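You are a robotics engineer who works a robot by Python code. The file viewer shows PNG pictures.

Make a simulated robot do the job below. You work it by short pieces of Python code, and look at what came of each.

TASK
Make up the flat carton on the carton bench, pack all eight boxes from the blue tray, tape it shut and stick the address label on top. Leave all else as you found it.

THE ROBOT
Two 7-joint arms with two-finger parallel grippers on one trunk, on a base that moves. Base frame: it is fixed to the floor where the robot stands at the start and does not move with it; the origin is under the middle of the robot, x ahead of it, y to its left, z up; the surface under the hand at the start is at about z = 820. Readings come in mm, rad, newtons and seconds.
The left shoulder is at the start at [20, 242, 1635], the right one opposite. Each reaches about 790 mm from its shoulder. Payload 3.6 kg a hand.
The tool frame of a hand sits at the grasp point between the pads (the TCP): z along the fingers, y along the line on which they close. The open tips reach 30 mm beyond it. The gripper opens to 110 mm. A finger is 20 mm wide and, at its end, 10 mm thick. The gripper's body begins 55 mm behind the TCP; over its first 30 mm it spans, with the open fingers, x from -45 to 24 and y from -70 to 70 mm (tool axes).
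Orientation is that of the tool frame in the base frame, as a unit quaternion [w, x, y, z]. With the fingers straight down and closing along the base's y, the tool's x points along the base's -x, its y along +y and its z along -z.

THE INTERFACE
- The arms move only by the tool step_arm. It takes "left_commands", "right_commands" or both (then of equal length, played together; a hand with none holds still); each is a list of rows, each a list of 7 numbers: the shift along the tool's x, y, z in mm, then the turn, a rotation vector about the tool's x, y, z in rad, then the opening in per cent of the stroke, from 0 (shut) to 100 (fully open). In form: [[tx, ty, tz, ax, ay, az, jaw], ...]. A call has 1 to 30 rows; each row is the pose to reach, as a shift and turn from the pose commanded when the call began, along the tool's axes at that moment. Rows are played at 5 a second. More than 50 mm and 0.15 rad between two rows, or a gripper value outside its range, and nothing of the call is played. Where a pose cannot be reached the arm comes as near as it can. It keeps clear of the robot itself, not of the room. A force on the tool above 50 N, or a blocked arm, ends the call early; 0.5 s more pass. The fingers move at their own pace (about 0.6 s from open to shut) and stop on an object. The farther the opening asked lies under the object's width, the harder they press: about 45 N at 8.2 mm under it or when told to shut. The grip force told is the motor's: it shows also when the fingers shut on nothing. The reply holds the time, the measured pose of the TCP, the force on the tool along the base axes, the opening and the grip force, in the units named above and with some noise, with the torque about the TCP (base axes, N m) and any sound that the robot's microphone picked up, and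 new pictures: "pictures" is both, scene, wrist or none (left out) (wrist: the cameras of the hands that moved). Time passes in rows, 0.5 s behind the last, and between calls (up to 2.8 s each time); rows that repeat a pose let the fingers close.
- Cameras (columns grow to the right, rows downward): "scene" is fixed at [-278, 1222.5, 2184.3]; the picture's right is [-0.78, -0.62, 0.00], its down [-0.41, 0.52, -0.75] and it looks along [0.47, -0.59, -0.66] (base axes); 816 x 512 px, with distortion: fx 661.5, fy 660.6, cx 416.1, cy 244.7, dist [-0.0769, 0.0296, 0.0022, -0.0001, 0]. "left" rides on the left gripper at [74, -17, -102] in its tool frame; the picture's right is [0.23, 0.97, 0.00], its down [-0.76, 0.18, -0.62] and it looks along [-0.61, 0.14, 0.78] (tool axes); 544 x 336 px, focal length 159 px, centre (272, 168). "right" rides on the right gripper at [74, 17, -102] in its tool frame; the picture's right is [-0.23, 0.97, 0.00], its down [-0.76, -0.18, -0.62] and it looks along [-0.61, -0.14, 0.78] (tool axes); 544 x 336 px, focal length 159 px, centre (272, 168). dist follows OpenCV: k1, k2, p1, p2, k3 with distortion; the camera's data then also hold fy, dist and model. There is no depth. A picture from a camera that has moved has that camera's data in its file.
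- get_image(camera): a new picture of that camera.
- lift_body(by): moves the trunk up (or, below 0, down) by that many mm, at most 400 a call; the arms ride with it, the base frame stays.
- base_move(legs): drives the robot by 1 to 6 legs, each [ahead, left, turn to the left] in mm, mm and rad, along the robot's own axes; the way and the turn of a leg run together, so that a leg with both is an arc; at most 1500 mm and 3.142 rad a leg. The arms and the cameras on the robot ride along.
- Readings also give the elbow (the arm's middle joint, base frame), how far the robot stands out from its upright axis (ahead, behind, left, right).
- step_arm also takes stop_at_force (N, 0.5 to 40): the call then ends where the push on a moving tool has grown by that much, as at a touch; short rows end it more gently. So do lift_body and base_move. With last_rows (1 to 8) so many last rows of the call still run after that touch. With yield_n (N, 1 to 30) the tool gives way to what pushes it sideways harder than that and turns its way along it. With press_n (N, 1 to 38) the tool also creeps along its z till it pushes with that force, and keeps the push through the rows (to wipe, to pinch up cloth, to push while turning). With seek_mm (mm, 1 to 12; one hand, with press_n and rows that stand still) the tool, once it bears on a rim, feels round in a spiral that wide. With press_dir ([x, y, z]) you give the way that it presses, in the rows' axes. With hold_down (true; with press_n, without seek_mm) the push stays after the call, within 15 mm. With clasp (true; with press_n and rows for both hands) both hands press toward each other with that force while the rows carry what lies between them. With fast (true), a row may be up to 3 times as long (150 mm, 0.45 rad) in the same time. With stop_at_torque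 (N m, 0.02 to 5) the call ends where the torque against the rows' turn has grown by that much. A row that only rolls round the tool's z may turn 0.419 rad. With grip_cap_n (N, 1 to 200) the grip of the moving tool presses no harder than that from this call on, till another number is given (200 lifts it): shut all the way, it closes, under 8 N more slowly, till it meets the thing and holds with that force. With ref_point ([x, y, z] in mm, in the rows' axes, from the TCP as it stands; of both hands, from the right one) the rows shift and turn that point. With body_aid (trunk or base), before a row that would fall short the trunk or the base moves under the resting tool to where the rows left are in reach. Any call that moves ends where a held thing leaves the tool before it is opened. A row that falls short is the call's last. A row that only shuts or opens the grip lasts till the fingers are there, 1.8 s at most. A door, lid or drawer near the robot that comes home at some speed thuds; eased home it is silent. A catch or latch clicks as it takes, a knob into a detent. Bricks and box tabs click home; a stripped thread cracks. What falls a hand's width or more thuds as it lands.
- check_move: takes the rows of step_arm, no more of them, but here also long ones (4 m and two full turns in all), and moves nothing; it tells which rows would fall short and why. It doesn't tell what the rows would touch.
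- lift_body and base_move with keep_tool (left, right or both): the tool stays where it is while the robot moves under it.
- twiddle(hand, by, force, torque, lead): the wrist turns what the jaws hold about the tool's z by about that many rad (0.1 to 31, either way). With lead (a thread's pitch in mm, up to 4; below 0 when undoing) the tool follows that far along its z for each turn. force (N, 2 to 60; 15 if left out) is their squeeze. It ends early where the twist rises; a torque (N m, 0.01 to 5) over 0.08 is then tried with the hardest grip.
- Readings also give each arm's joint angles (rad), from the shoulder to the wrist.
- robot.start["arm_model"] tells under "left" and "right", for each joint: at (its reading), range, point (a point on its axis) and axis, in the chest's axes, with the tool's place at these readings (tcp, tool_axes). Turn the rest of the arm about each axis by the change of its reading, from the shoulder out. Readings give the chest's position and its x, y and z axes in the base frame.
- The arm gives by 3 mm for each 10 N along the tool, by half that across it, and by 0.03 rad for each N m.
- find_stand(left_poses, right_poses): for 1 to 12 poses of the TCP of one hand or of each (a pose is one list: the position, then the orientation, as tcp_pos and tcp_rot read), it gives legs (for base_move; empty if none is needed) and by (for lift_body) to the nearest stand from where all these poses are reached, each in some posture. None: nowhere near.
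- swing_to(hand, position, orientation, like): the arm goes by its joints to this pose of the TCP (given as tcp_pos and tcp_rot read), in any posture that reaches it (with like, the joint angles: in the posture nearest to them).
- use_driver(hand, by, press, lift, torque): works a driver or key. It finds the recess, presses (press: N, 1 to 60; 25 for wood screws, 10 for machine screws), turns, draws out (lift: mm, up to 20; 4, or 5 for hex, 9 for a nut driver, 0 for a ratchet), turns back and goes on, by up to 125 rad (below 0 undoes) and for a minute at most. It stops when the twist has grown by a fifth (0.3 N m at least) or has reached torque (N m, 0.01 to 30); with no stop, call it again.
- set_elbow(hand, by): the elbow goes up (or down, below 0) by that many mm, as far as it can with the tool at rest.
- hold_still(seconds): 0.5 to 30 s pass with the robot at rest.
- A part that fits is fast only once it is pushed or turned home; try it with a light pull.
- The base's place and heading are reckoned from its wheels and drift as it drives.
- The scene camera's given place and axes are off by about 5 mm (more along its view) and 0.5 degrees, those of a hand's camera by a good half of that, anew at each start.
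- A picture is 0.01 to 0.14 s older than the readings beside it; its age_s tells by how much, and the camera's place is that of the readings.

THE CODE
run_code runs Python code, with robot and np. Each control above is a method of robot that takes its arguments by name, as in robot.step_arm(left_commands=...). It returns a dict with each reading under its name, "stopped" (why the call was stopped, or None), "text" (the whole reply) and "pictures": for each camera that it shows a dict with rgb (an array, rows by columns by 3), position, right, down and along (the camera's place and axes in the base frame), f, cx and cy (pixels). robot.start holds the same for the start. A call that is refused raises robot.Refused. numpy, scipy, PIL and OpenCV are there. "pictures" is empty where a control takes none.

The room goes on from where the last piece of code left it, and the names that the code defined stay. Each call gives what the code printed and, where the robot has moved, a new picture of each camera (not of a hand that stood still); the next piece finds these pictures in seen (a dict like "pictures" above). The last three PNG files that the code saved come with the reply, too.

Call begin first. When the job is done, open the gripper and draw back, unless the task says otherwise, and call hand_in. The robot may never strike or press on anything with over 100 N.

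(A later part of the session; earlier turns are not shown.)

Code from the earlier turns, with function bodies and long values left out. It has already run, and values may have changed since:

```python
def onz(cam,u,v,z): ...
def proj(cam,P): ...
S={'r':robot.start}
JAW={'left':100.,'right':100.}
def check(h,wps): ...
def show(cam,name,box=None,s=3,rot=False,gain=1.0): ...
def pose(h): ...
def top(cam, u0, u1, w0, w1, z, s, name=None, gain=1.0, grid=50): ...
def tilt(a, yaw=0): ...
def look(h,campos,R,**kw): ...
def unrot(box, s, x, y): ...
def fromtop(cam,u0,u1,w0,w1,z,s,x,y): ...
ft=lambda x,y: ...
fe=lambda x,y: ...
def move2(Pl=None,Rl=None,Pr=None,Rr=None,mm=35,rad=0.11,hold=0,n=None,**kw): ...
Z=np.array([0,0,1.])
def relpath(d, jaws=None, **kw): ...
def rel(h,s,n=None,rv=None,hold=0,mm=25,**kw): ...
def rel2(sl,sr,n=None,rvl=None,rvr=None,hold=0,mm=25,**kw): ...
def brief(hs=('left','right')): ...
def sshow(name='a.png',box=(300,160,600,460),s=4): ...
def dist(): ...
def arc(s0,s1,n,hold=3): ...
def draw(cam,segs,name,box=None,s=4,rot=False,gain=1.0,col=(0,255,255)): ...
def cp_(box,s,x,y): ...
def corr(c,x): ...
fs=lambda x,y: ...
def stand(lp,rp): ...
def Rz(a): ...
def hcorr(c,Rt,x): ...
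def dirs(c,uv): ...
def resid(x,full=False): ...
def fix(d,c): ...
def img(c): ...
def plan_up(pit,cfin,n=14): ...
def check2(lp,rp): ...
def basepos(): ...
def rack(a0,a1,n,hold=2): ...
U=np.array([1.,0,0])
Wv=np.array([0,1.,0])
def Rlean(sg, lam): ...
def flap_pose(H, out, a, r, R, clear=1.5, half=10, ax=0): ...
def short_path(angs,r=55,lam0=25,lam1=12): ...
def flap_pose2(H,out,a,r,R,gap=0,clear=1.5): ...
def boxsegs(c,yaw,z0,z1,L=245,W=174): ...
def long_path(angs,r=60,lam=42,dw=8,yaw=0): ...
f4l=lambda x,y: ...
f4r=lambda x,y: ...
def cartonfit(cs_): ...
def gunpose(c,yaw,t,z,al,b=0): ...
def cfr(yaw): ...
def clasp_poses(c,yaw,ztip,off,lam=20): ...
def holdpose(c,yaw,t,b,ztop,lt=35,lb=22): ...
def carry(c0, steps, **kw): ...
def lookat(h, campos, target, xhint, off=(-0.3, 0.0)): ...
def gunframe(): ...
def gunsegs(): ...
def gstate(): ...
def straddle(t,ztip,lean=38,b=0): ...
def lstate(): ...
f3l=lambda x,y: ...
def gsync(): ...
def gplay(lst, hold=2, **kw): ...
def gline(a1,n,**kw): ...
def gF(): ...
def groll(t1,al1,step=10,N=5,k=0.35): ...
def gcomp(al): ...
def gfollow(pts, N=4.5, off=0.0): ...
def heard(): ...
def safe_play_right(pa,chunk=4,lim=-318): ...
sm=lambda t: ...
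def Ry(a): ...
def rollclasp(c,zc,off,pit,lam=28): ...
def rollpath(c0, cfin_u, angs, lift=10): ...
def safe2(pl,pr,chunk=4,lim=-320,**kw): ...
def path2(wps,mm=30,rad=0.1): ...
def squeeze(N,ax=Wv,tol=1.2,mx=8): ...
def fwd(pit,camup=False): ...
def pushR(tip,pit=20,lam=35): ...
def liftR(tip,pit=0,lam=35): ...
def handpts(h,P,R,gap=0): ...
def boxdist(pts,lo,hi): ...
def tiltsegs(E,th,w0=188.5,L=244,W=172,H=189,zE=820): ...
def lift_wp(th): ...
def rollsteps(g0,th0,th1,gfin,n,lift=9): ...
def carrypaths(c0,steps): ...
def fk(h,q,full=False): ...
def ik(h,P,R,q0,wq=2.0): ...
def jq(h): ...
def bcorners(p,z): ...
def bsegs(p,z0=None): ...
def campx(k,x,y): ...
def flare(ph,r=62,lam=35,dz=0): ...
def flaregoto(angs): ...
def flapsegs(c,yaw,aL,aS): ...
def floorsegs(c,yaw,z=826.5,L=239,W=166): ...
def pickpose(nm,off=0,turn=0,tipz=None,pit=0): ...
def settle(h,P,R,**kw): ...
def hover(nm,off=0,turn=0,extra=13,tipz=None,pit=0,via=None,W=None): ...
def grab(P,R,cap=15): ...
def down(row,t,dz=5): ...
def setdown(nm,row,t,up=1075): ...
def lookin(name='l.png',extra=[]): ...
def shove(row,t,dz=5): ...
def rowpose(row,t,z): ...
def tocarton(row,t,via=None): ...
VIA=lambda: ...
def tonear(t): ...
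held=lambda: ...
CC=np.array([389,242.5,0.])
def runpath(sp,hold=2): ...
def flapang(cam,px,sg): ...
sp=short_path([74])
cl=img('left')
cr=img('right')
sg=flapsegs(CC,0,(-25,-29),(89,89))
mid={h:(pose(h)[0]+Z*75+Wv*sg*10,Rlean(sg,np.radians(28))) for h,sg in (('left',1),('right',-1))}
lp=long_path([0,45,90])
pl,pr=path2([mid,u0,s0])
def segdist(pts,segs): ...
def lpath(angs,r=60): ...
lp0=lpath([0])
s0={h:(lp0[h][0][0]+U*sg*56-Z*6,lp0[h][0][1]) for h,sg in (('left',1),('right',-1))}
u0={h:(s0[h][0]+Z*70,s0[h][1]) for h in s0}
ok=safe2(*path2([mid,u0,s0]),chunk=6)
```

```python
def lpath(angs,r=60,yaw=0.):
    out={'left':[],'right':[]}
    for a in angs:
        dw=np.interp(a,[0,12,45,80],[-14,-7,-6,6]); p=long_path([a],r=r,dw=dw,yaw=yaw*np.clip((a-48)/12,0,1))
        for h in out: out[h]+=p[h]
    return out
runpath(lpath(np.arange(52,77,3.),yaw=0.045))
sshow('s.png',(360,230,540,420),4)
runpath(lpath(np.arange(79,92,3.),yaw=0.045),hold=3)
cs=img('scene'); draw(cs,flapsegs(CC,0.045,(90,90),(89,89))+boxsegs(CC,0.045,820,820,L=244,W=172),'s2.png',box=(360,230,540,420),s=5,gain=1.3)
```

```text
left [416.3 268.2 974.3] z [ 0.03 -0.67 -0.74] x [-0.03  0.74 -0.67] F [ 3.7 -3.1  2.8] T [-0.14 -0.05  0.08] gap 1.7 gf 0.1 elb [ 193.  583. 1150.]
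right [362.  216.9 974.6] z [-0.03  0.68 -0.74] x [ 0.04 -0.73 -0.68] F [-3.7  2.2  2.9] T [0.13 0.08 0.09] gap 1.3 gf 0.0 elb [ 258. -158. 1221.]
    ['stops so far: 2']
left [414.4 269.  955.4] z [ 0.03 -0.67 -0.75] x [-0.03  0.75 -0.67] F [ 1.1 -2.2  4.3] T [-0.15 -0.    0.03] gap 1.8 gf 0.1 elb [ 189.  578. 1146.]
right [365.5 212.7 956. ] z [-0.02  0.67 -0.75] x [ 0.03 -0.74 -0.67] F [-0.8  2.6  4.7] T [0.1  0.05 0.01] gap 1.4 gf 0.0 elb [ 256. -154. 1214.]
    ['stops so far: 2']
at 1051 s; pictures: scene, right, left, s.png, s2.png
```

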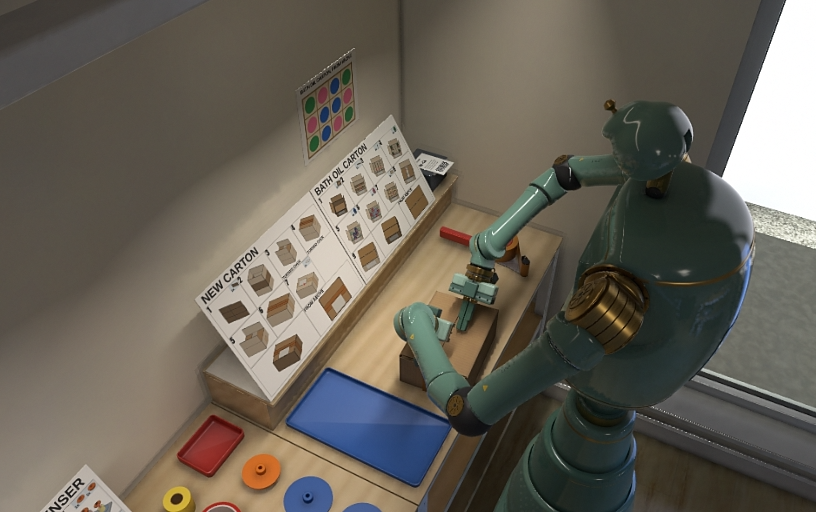

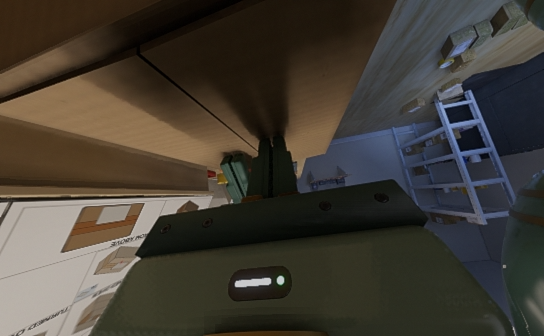

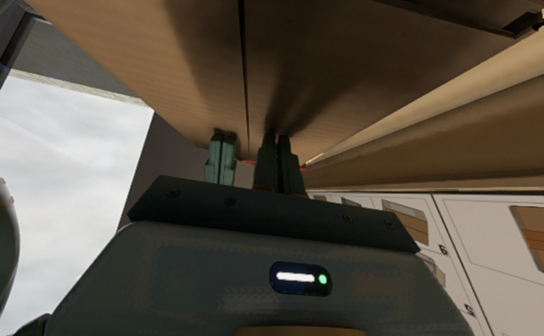

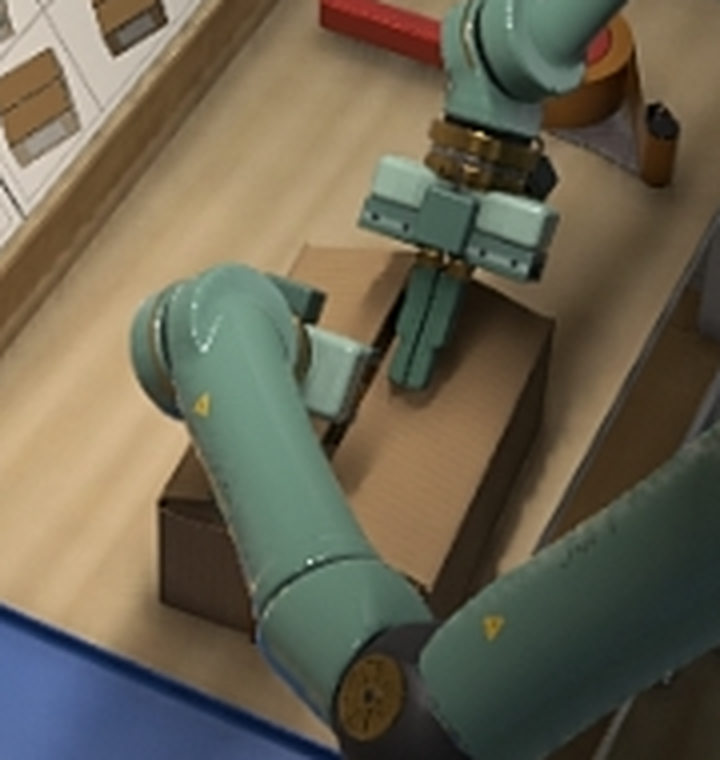

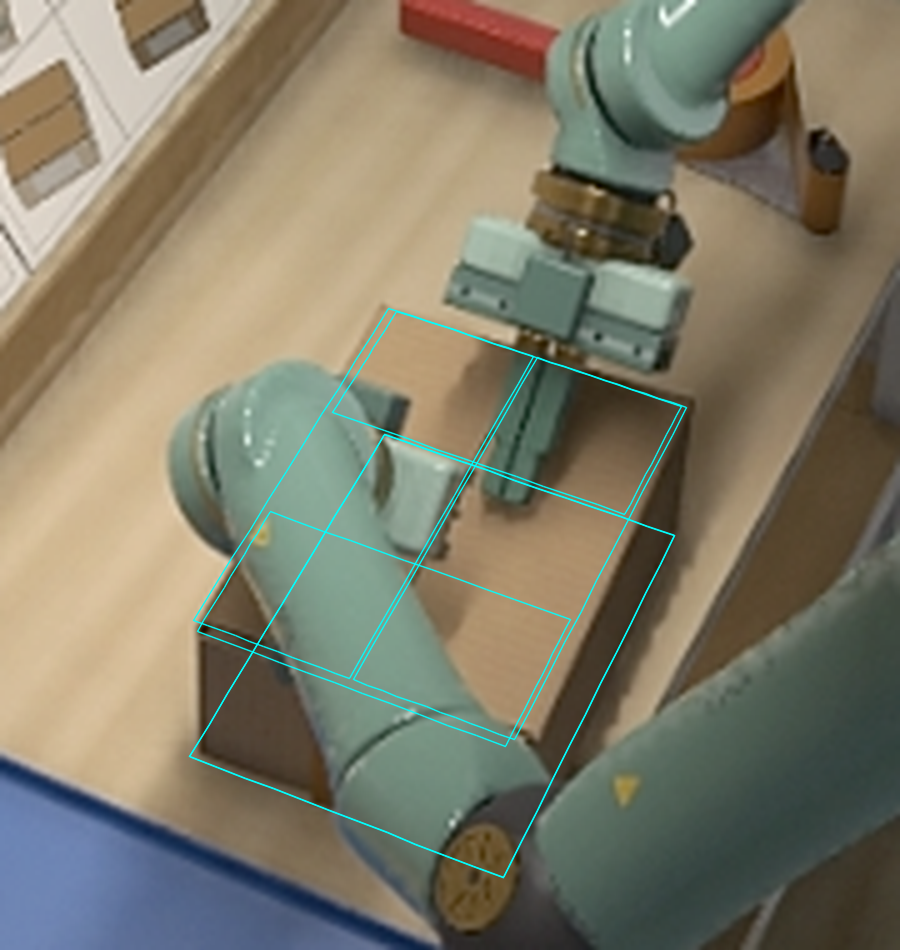

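```python
import inspect
brief(); print(basepos())
runpath(lpath([88,82,75,68,60,52,45],yaw=0.045))
rel2(Z*30+U*10,Z*30-U*10,n=2) if False else None
c=sshow('a.png',(330,170,560,400),4)
```

```text
left [414.4 269.  955.4] z [ 0.03 -0.67 -0.75] x [-0.03  0.75 -0.67] F [ 1.1 -2.2  4.3] T [-0.15 -0.    0.03] gap 1.8 gf 0.1 elb [ 189.  578. 1146.]
right [365.5 212.7 956. ] z [-0.02  0.67 -0.75] x [ 0.03 -0.74 -0.67] F [-0.8  2.6  4.7] T [0.1  0.05 0.01] gap 1.4 gf 0.0 elb [ 256. -154. 1214.]
    ['stops so far: 2']
(array([-10.9, 212.5]), 0.001, array([  -1.,  212., 1379.]))
left [442.6 257.4 997.7] z [-0.   -0.66 -0.75] x [-0.    0.75 -0.66] F [-0.2  0.9 -0.3] T [-0.01 -0.01  0.04] gap 1.9 gf 0.1 elb [ 219.  567. 1165.]
right [337.2 229.2 997.5] z [-0.    0.66 -0.75] x [ 0.   -0.75 -0.66] F [-0.3  0.1 -0.3] T [0.02 0.03 0.  ] gap 1.1 gf 0.0 elb [ 266. -160. 1232.]
    ['stops so far: 2']
at 1053 s; pictures: scene, right, left, a.png
```

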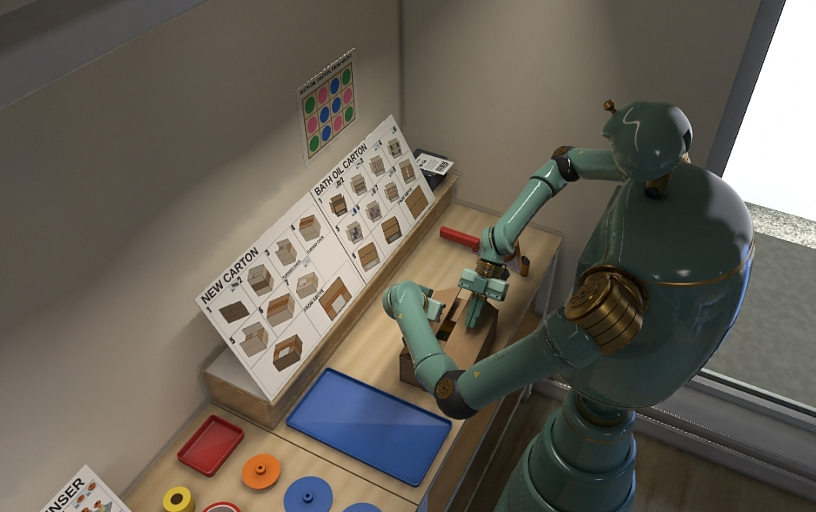

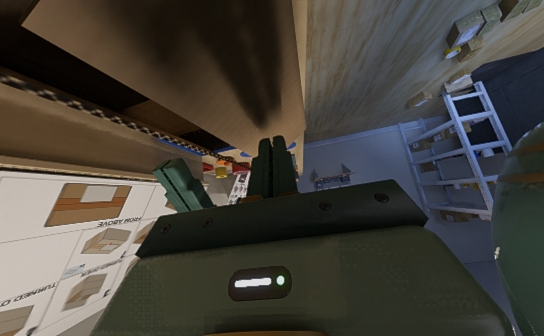

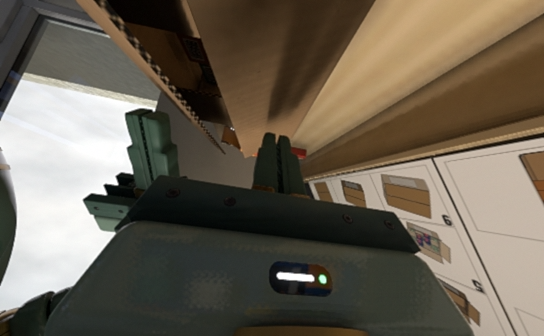

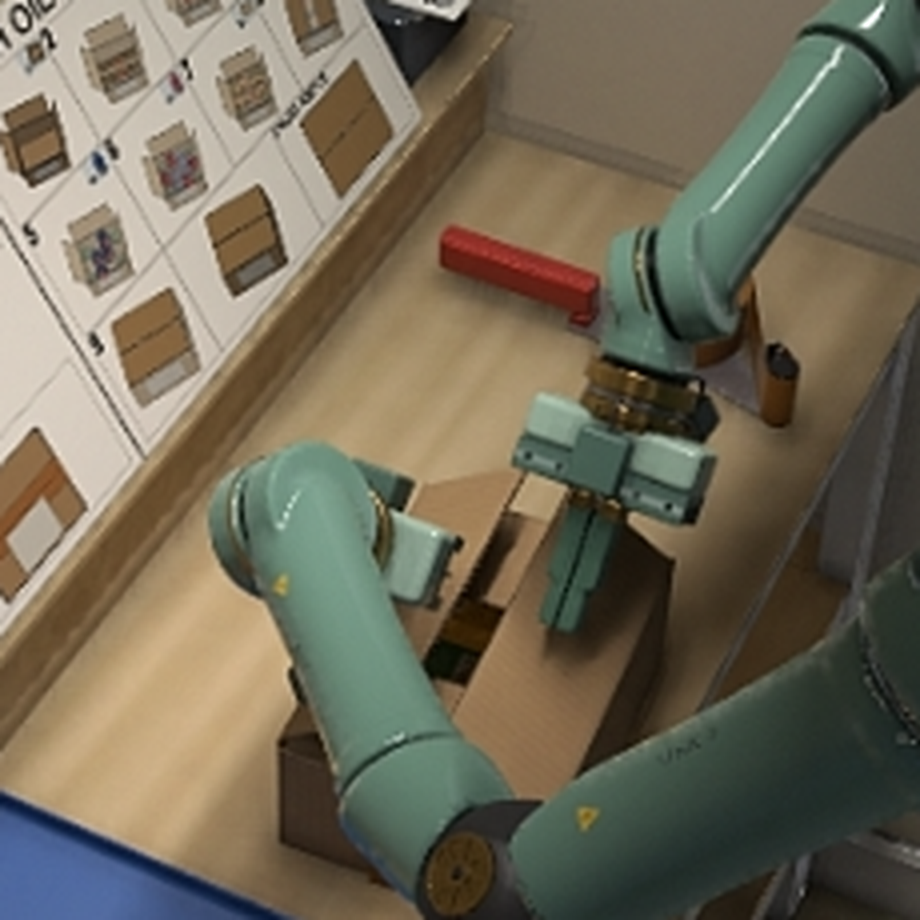

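```python
YAW0=0.045
cp=clasp_poses(CC,YAW0,1010,50,lam=20)
Pl,Rl_=pose('left'); Pr,Rr_=pose('right')
wps=[{'left':(Pl+Z*30+Wv*20,Rl_),'right':(Pr+Z*30-Wv*20,Rr_)},cp]
print(cp)
pl,pr=path2(wps)
ok=safe2(pl,pr,chunk=6); brief()
c=img('scene')
draw(c,boxsegs(CC,YAW0,820.3,924)+flapsegs(CC,YAW0,(53,53),(89,89)),'a.png',(370,240,540,410),5)
show(c,'b.png',(370,240,540,410),5)
```

```text
{'left': (array([ 380.356,  434.463, 1034.771]), array([[-0.042,  0.999,  0.015],
       [ 0.939,  0.045, -0.342],
       [-0.342,  0.   , -0.94 ]])), 'right': (array([ 397.644,   50.537, 1034.771]), array([[ 0.042, -0.999, -0.015],
       [-0.939, -0.045,  0.342],
       [-0.342,  0.   , -0.94 ]]))}
left [ 380.4  436.1 1036.8] z [ 0.01 -0.34 -0.94] x [-0.05  0.94 -0.34] F [ 0.4 -0.6 -0.2] T [ 0.01 -0.01  0.01] gap 1.9 gf 0.2 elb [ 165.  696. 1239.]
right [ 399.    49.2 1035.6] z [-0.01  0.34 -0.94] x [ 0.04 -0.94 -0.34] F [-1.2  0.4  0.2] T [ 0.01 -0.01  0.02] gap 1.1 gf 0.1 elb [ 247. -237. 1319.]
    ['stops so far: 2']
at 1056 s; pictures: scene, right, left, a.png, b.png
```

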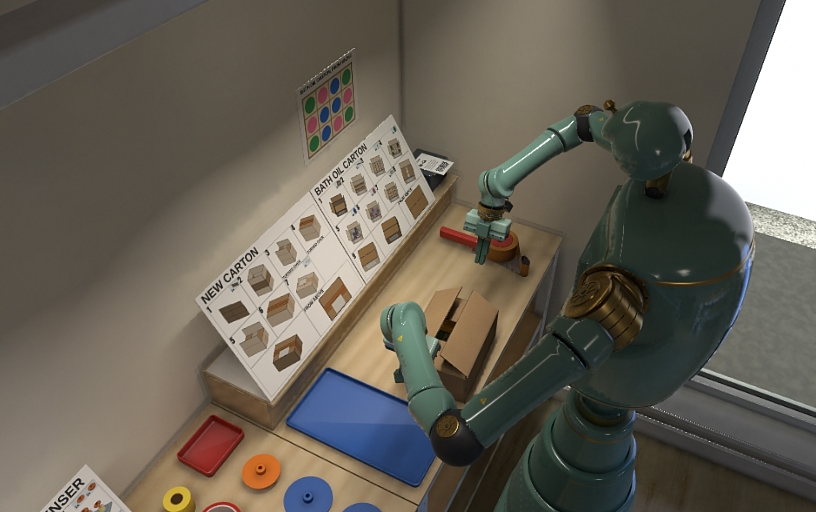

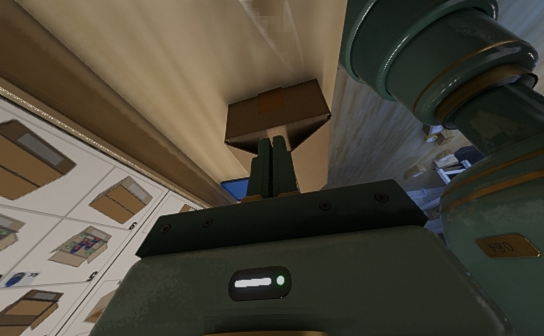

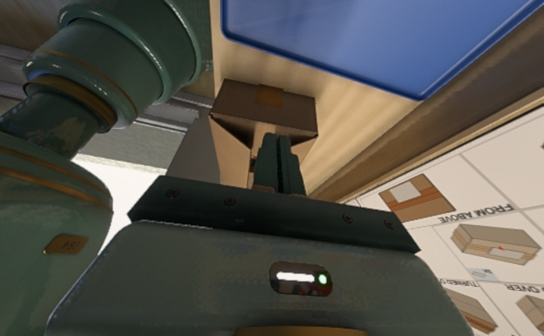

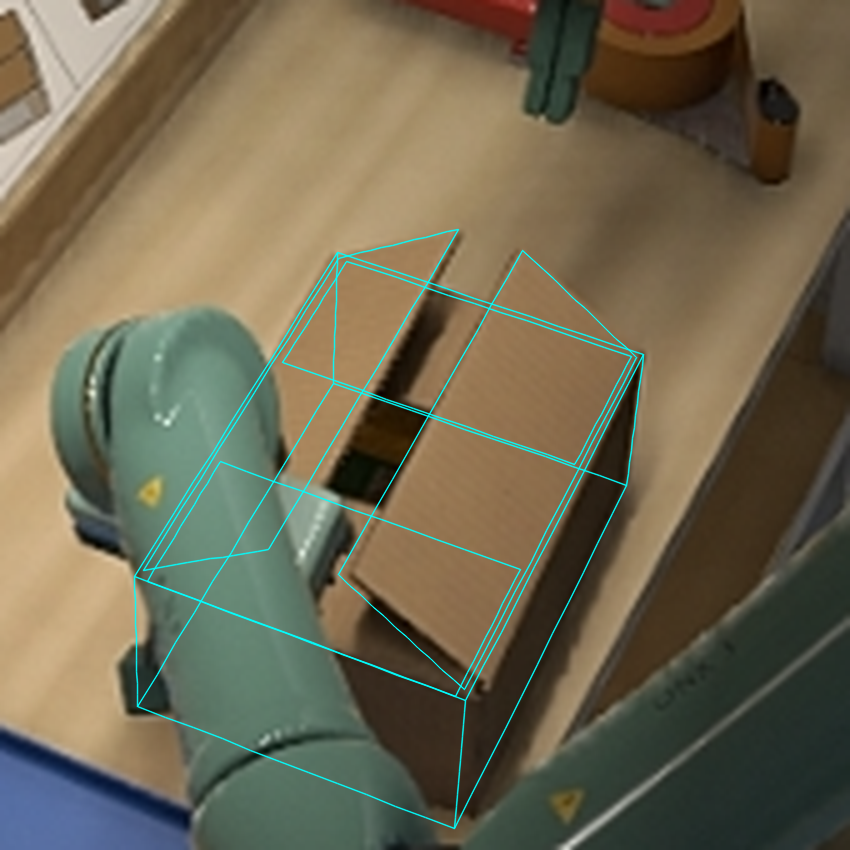

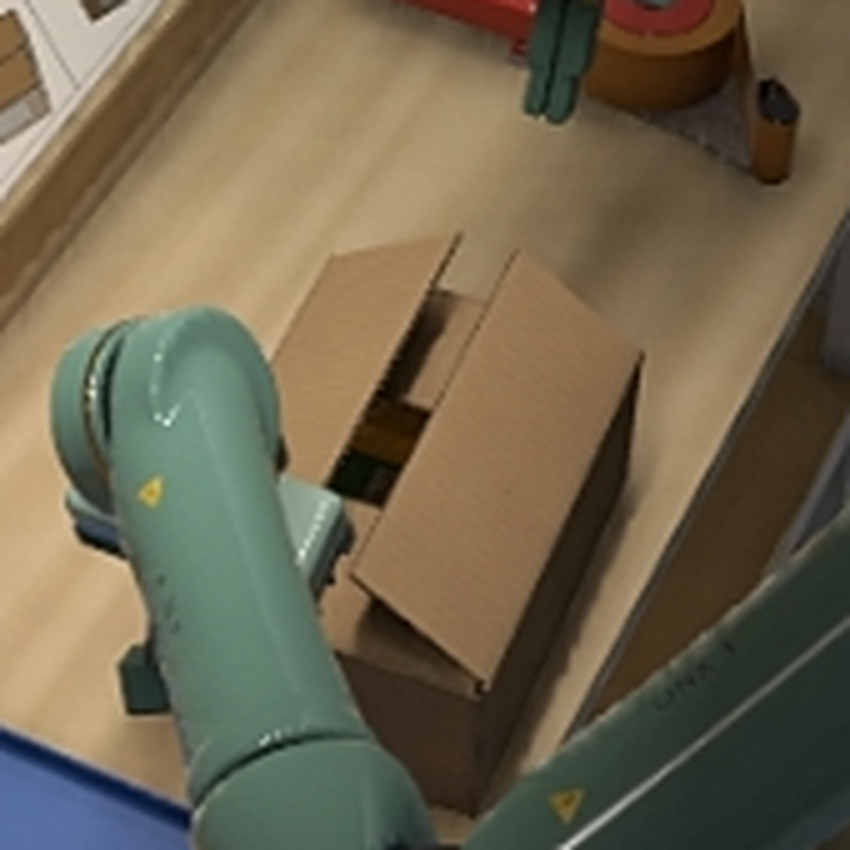

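```python
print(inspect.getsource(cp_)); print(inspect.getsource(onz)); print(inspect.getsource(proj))
box=(370,240,540,410)
for nm,(x,y) in dict(nl=(487,688),nr=(642,355),fr=(333,256)).items():
    print(nm,onz(c,cp_(box,5,x,y),925).round(1))
cl=img('left'); cr=img('right')
draw(cl,boxsegs(CC,YAW0,820.3,922),'a.png',(180,50,360,190),6,gain=1.5)
draw(cr,boxsegs(CC,YAW0,820.3,922),'b.png',(190,50,370,190),6,gain=1.5)
```

```text
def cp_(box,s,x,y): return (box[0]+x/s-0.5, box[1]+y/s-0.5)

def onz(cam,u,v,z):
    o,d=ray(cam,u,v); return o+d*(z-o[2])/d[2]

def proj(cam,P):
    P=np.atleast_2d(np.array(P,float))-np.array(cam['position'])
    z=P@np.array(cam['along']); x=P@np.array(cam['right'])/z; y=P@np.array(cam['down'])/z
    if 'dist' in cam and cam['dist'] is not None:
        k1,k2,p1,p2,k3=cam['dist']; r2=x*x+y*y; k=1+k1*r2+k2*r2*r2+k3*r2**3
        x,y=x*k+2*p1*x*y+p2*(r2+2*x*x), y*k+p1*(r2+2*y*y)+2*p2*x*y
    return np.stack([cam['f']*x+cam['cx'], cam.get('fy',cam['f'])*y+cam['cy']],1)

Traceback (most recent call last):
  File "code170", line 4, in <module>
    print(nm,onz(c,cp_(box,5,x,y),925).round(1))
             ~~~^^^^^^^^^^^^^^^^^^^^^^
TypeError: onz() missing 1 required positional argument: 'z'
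at 1056 s; pictures: none, as the robot has not moved
```

```python
box=(370,240,540,410)
for nm,(x,y) in dict(nl=(487,688),nr=(642,355),fr=(333,256)).items():
    print(nm,onz(c,*cp_(box,5,x,y),925).round(1))
cl=img('left'); cr=img('right')
draw(cl,boxsegs(CC,YAW0,820.3,922),'a.png',(180,50,360,190),6,gain=1.5)
draw(cr,boxsegs(CC,YAW0,820.3,922),'b.png',(190,50,370,190),6,gain=1.5)
```

```text
nl [290.4 350.7 925. ]
nr [307.9 117.9 925. ]
fr [482.1 128.6 925. ]
at 1056 s; pictures: a.png, b.png
```

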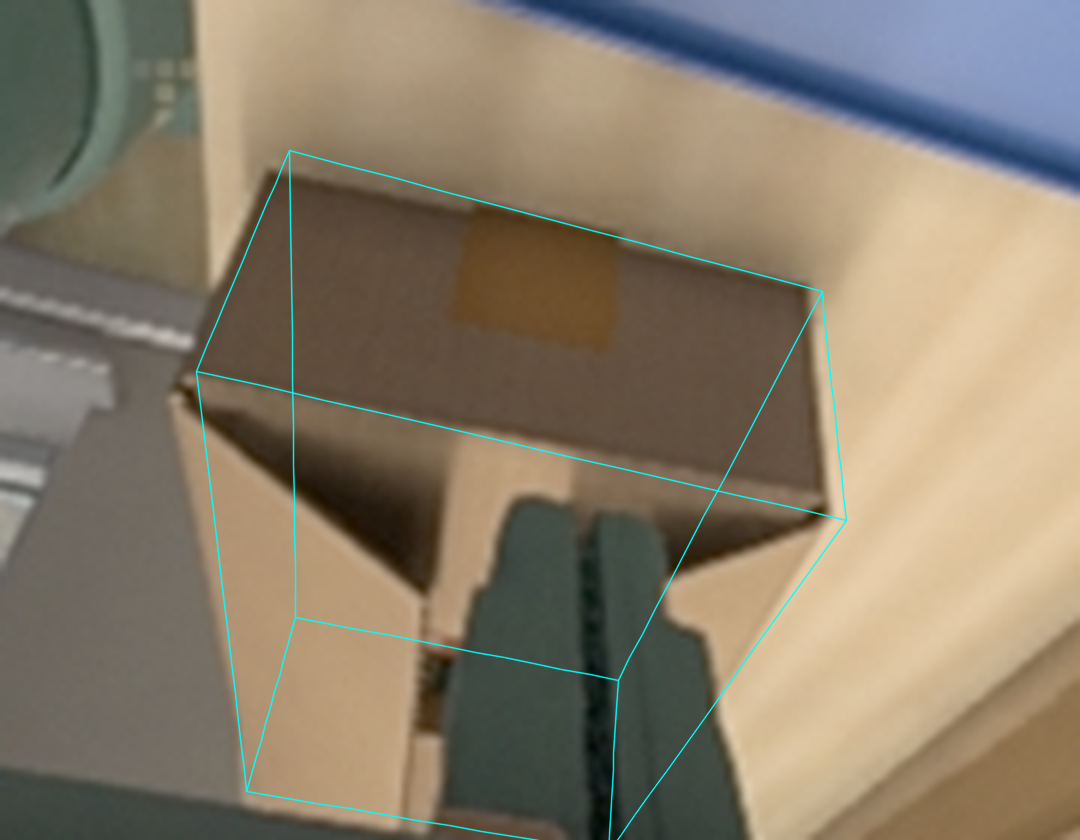

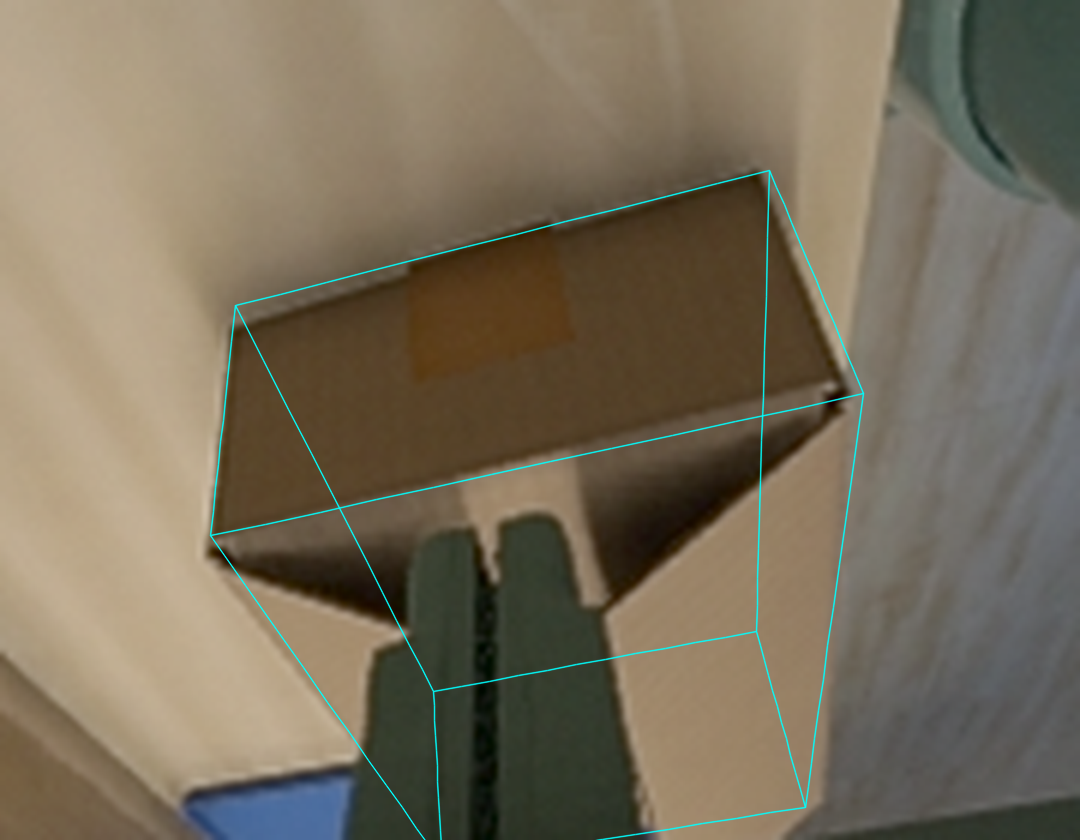

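```python
CC=np.array([386.0,240.0,0]); YAW0=0.07
wps=[clasp_poses(CC,YAW0,985,20,lam=26),clasp_poses(CC,YAW0,900,12,lam=26)]+[clasp_poses(CC,y,900,0,lam=26) for y in np.linspace(YAW0,np.radians(43),5)]
for w in wps[-2:]:
    for h in w:
        p=handpts(h,*w[h],gap=100); print(h,w[h][0].round(0),'u',p[:,0].min().round(),p[:,0].max().round(),'w',p[:,1].min().round(),p[:,1].max().round(),'z',p[:,2].min().round())
for h in ('left','right'):
    print(h,jq(h)); check(h,[w[h] for w in wps])
print(S['r']['text'])
```

```text
left [307. 361. 923.] u 189.0 374.0 w 309.0 495.0 z 891.0
right [465. 119. 923.] u 398.0 566.0 w -33.0 171.0 z 891.0
left [287. 346. 923.] u 153.0 350.0 w 286.0 465.0 z 891.0
right [485. 134. 923.] u 422.0 599.0 w -7.0 194.0 z 891.0
left [ 0.759  0.958 -1.037  1.908  1.761 -1.517 -0.29 ]
right [ 1.367  0.82  -1.799  1.826  1.815 -1.101 -0.347]
time_s: 1055.5
left_tcp_pos: [292.7, 499.2, 1036.8]
left_tcp_rot: [0.134, 0.61, 0.773, -0.109]
left_ft_force: [0.5, -0.5, -0.2]
left_torque: [0.01, -0.01, 0.01]
left_finger_gap: 1.9
left_gripper_force: 0.2
left_joint angles: [0.759, 0.958, -1.037, 1.908, 1.761, -1.517, -0.29]
left_elbow: [32.5, 714.1, 1238.9]
right_tcp_pos: [382.9, 122.5, 1035.6]
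right_tcp_rot: [-0.109, 0.772, -0.611, -0.135]
right_ft_force: [-1.3, 0.2, 0.2]
right_torque: [0.01, -0.01, 0.02]
right_finger_gap: 1.1
right_gripper_force: 0.1
right_joint angles: [1.367, 0.82, -1.799, 1.826, 1.815, -1.101, -0.347]
right_elbow: [286.8, -187.3, 1318.8]
left joints allow a turn about the tool's z of: [2.793, -3.316]
right joints allow a turn about the tool's z of: [3.665, -2.618]
trunk travel left (down, up): [-492.0, 272.0]
robot x, y, heading: [-50.3, 206.8, 0.188]
stands out: [467.0, 326.0, 558.0, 521.0]
chest position: [-38.5, 208.5, 1379.6]
chest axes: [[0.982, 0.1866, -0.0307], [-0.1867, 0.9824, 0.0], [0.0301, 0.0057, 0.9995]]
stops so far: 2
at 1056 s; pictures: scene
```

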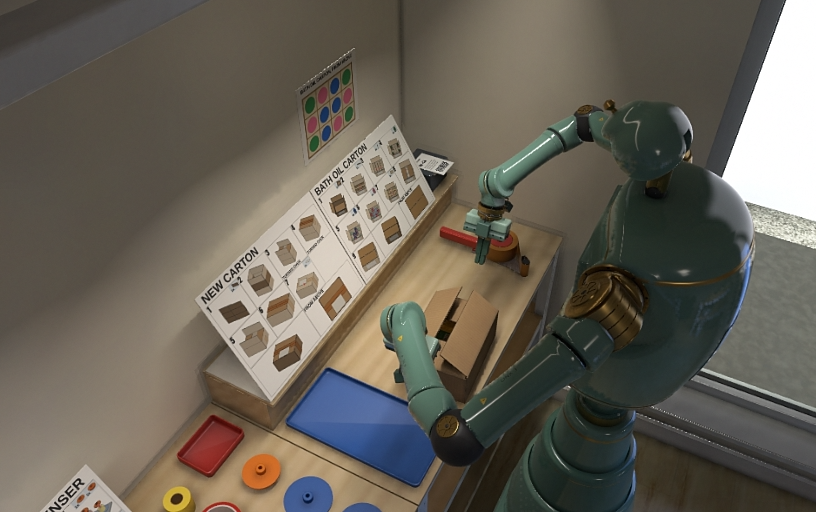

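```python
for h in ('left','right'):
    print(h,check(h,[w[h] for w in wps]))
```

```text
left every row is in reach
right every row is in reach
at 1056 s; pictures: scene
```

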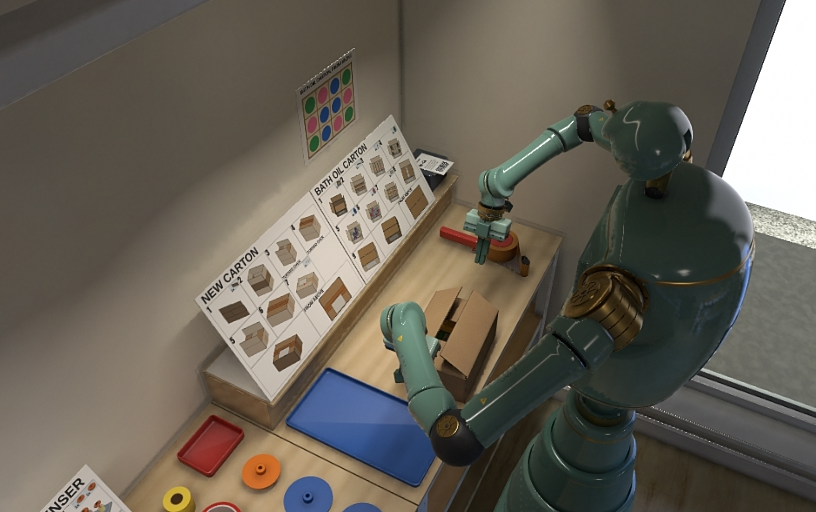

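```python
JAW['left']=90; JAW['right']=90
pl,pr=path2([clasp_poses(CC,YAW0,985,28,lam=26),clasp_poses(CC,YAW0,900,14,lam=26),clasp_poses(CC,YAW0,900,6,lam=26)],mm=20)
ok=safe2(pl,pr,chunk=4); brief()
c=sshow('a.png',(350,220,560,420),4)
```

```text
left [375.2 387.9 921.1] z [ 0.03 -0.44 -0.9 ] x [-0.06  0.89 -0.44] F [-0.6  0.6 -0.2] T [-0.04 -0.01  0.02] gap 99.4 gf 0.0 elb [ 156.  651. 1176.]
right [393.7  90.1 920.6] z [-0.03  0.44 -0.9 ] x [ 0.06 -0.9  -0.44] F [ 0.1  0.6 -0.8] T [0.   0.02 0.02] gap 98.8 gf 0.0 elb [ 254. -190. 1244.]
    ['stops so far: 2']
at 1059 s; pictures: scene, right, left, a.png
```

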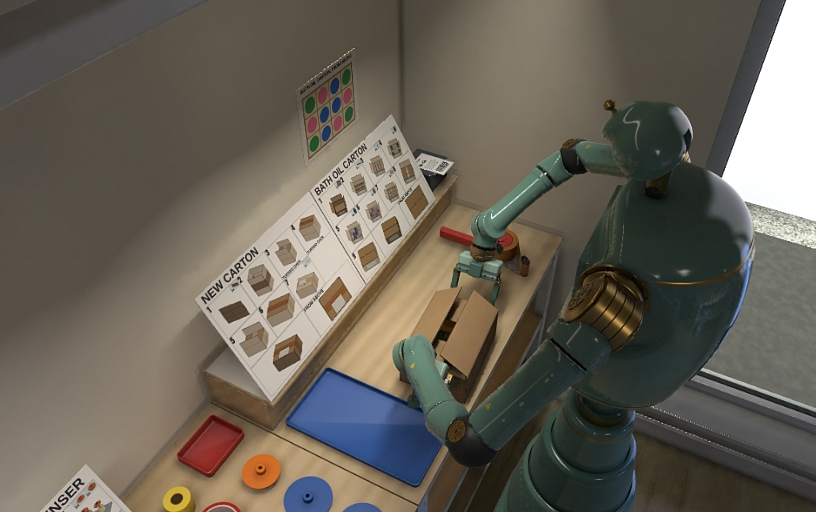

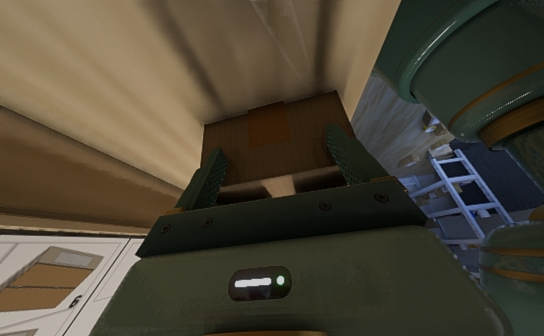

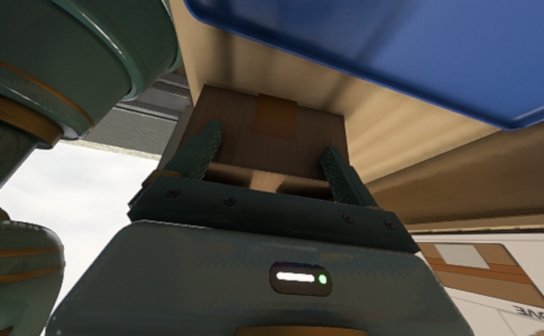

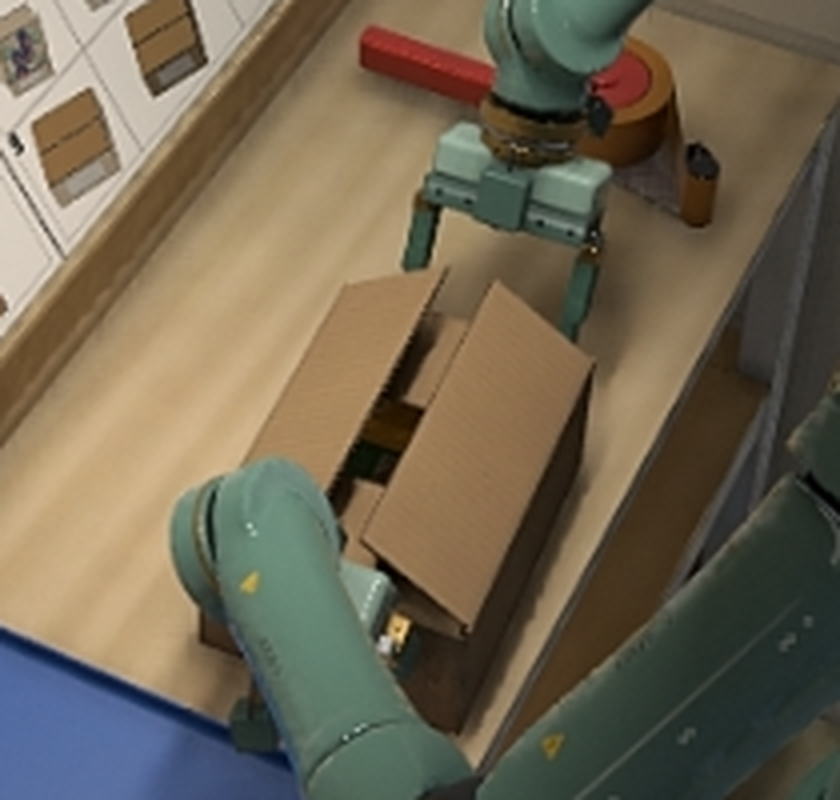

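```python
tv,bv=cfr(YAW0)
squeeze(4,tv,mx=10); brief()
c0=np.array([CC[0],CC[1],900.])
steps=[(c0,Rz(np.radians(20)*sm(k/10))) for k in range(1,11)]
r=carry(c0,steps+[steps[-1]]*2); brief()
c=img('scene'); y=YAW0+np.radians(20)
draw(c,boxsegs(CC,y,820.3,924)+flapsegs(CC,y,(53,53),(89,89)),'a.png',(370,240,540,410),5)
```

```text
clasp 3.4 2.4
left [377.2 383.9 920.8] z [ 0.03 -0.44 -0.9 ] x [-0.07  0.9  -0.44] F [ 0.   3.5 -0.6] T [ 0.08 -0.01  0.07] gap 99.4 gf 0.0 elb [ 156.  647. 1174.]
right [397.2  93.3 922.8] z [-0.03  0.43 -0.9 ] x [ 0.06 -0.9  -0.43] F [ 0.9 -2.3  0.1] T [-0.09  0.02  0.16] gap 98.8 gf 0.0 elb [ 253. -189. 1244.]
    ['stops so far: 2']
left [326.1 373.4 920.5] z [ 0.17 -0.4  -0.9 ] x [-0.36  0.82 -0.43] F [-2.2  3.9  0.4] T [ 0.02  0.04 -0.1 ] gap 99.4 gf 0.2 elb [ 112.  661. 1165.]
right [447.4 107.8 923.6] z [-0.17  0.39 -0.9 ] x [ 0.37 -0.83 -0.43] F [ 1.2 -3.  -0.5] T [-0.08 -0.03 -0.15] gap 98.8 gf 0.1 elb [ 278. -126. 1231.]
    ['stops so far: 2']
at 1066 s; pictures: scene, right, left, a.png
```

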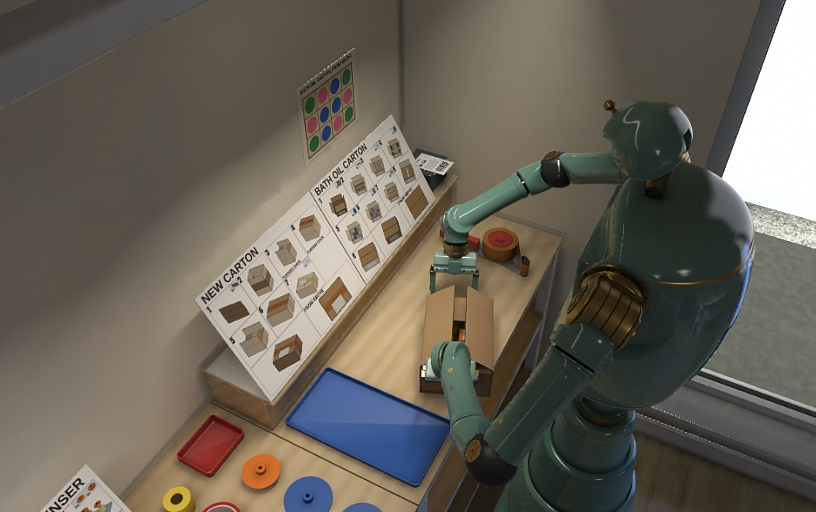

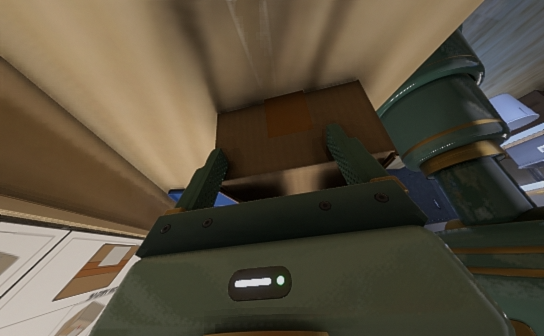

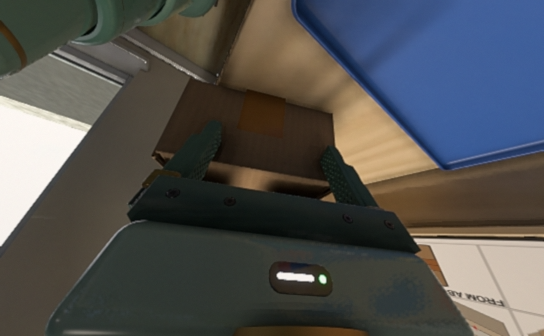

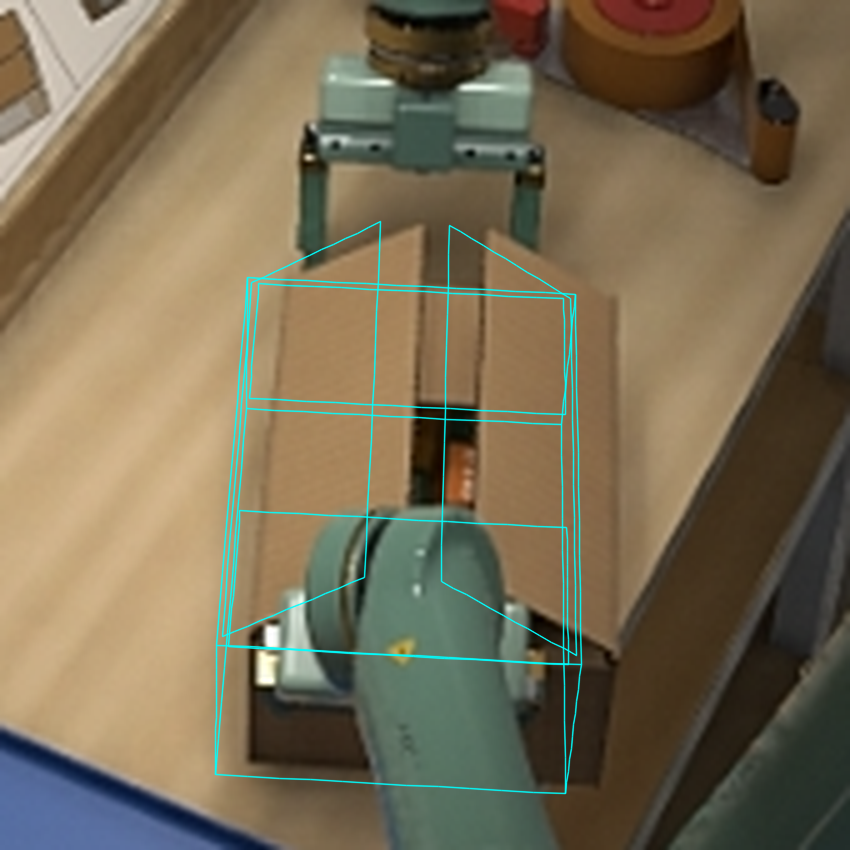

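```python
y=YAW0+np.radians(20); tv,bv=cfr(y)
rel2(-tv*40,-tv*40,n=8,hold=2); brief()
rel2(tv*4,-tv*4,n=2,hold=1); rel2(-bv*24,-bv*24,n=3,hold=2); brief()
c=img('scene'); C1=CC-bv*19-tv*40
print(C1)
draw(c,boxsegs(C1,y,820.3,924)+flapsegs(C1,y,(53,53),(89,89)),'a.png',(370,240,540,410),5)
```

```text
left [342.  335.6 920.9] z [ 0.18 -0.4  -0.9 ] x [-0.37  0.82 -0.43] F [-1.7  3.   0.3] T [0.1  0.06 0.06] gap 99.4 gf 0.0 elb [ 129.  635. 1146.]
right [461.7  70.3 922. ] z [-0.18  0.39 -0.9 ] x [ 0.37 -0.82 -0.43] F [ 1.2 -1.9 -0.5] T [-0.04 -0.   -0.01] gap 98.8 gf 0.1 elb [ 276. -135. 1233.]
    ['stops so far: 2']
left [320.4 330.3 920.8] z [ 0.18 -0.4  -0.9 ] x [-0.36  0.82 -0.44] F [0.1 0.2 0.3] T [-0.01 -0.02  0.  ] gap 99.4 gf 0.1 elb [ 122.  635. 1141.]
right [439.9  57.  922.4] z [-0.18  0.39 -0.9 ] x [ 0.37 -0.82 -0.43] F [ 0.2 -0.7 -0.7] T [ 0.02 -0.02 -0.02] gap 98.8 gf 0.0 elb [ 267. -162. 1237.]
    ['stops so far: 2']
[384.92 195.73   0.  ]
at 1070 s; pictures: scene, right, left, a.png
```

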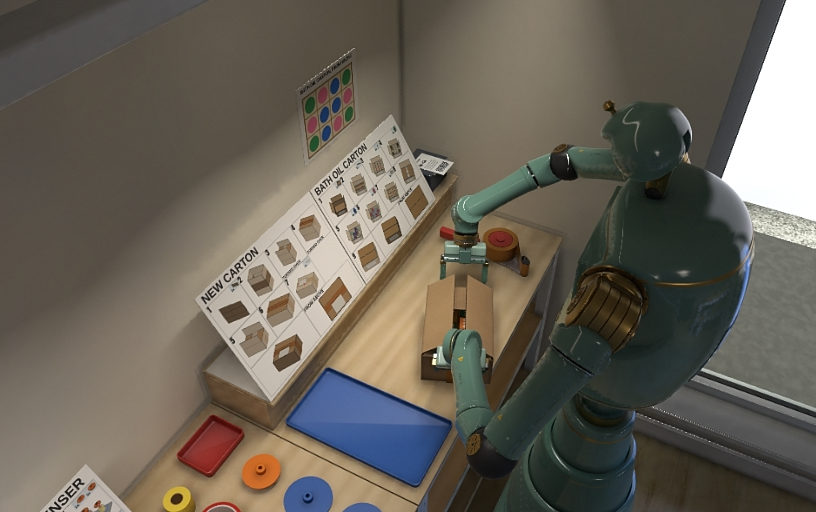

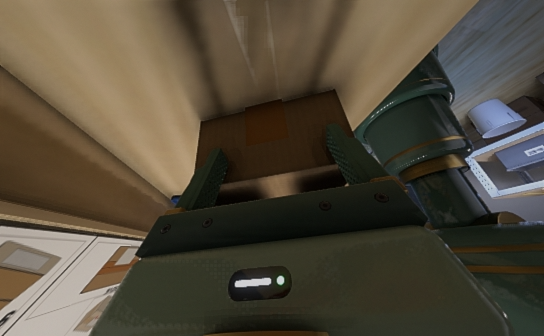

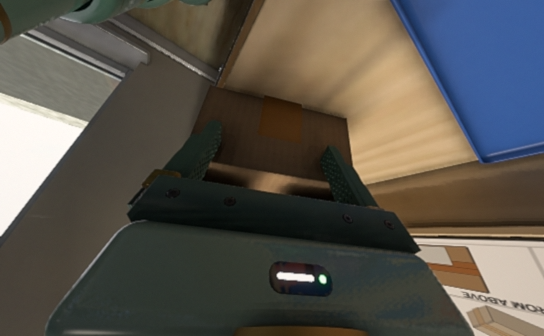

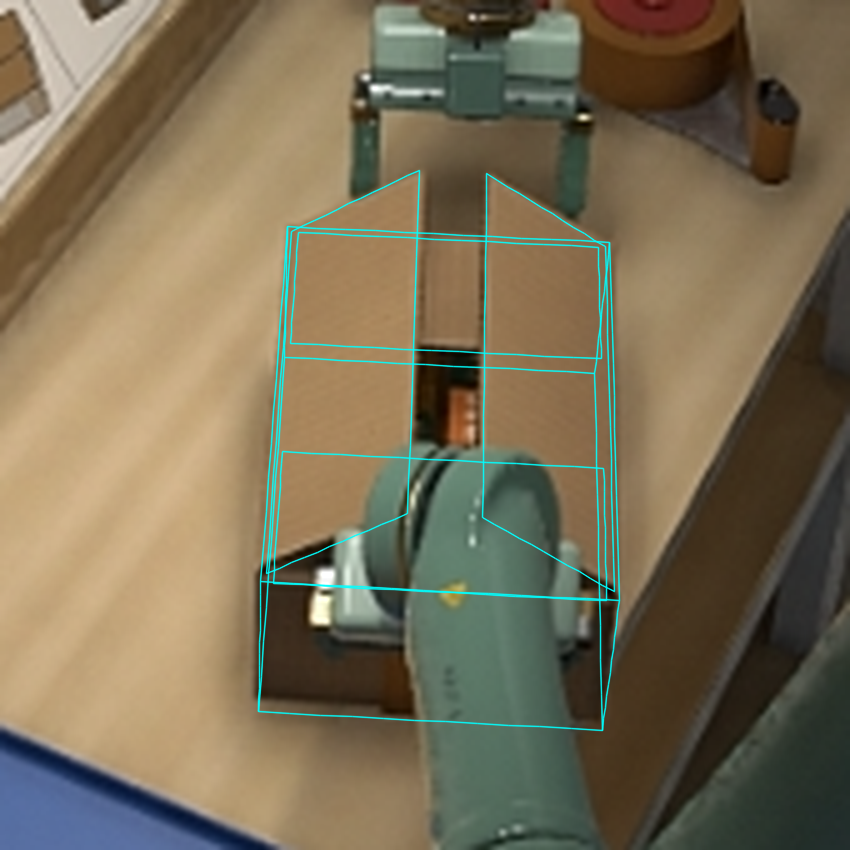

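```python
squeeze(4,tv,mx=10)
c0=(pose('left')[0]+pose('right')[0])/2-tv*15
steps=[(c0,Rz(np.radians(19)*sm(k/10))) for k in range(1,11)]
r=carry(c0,steps+[steps[-1]]*2); brief()
c=img('scene'); y=YAW0+np.radians(39); C2=C1-bv*10
draw(c,boxsegs(C2,y,820.3,924)+flapsegs(C2,y,(53,53),(89,89)),'a.png',(370,240,540,410),5); print(C2)
```

```text
clasp 4.9 2.5
left [278.1 296.2 921.8] z [ 0.29 -0.32 -0.9 ] x [-0.61  0.66 -0.43] F [-2.4  1.9  0.5] T [ 0.03  0.07 -0.19] gap 99.4 gf 0.1 elb [  75.  606. 1106.]
right [477.2  85.8 921.2] z [-0.29  0.32 -0.9 ] x [ 0.61 -0.66 -0.43] F [ 1.5 -2.1  0.5] T [-0.08 -0.06 -0.08] gap 98.8 gf 0.1 elb [ 292.  -67. 1226.]
    ['stops so far: 2']
[375.786 191.661   0.   ]
at 1076 s; pictures: scene, right, left, a.png
```

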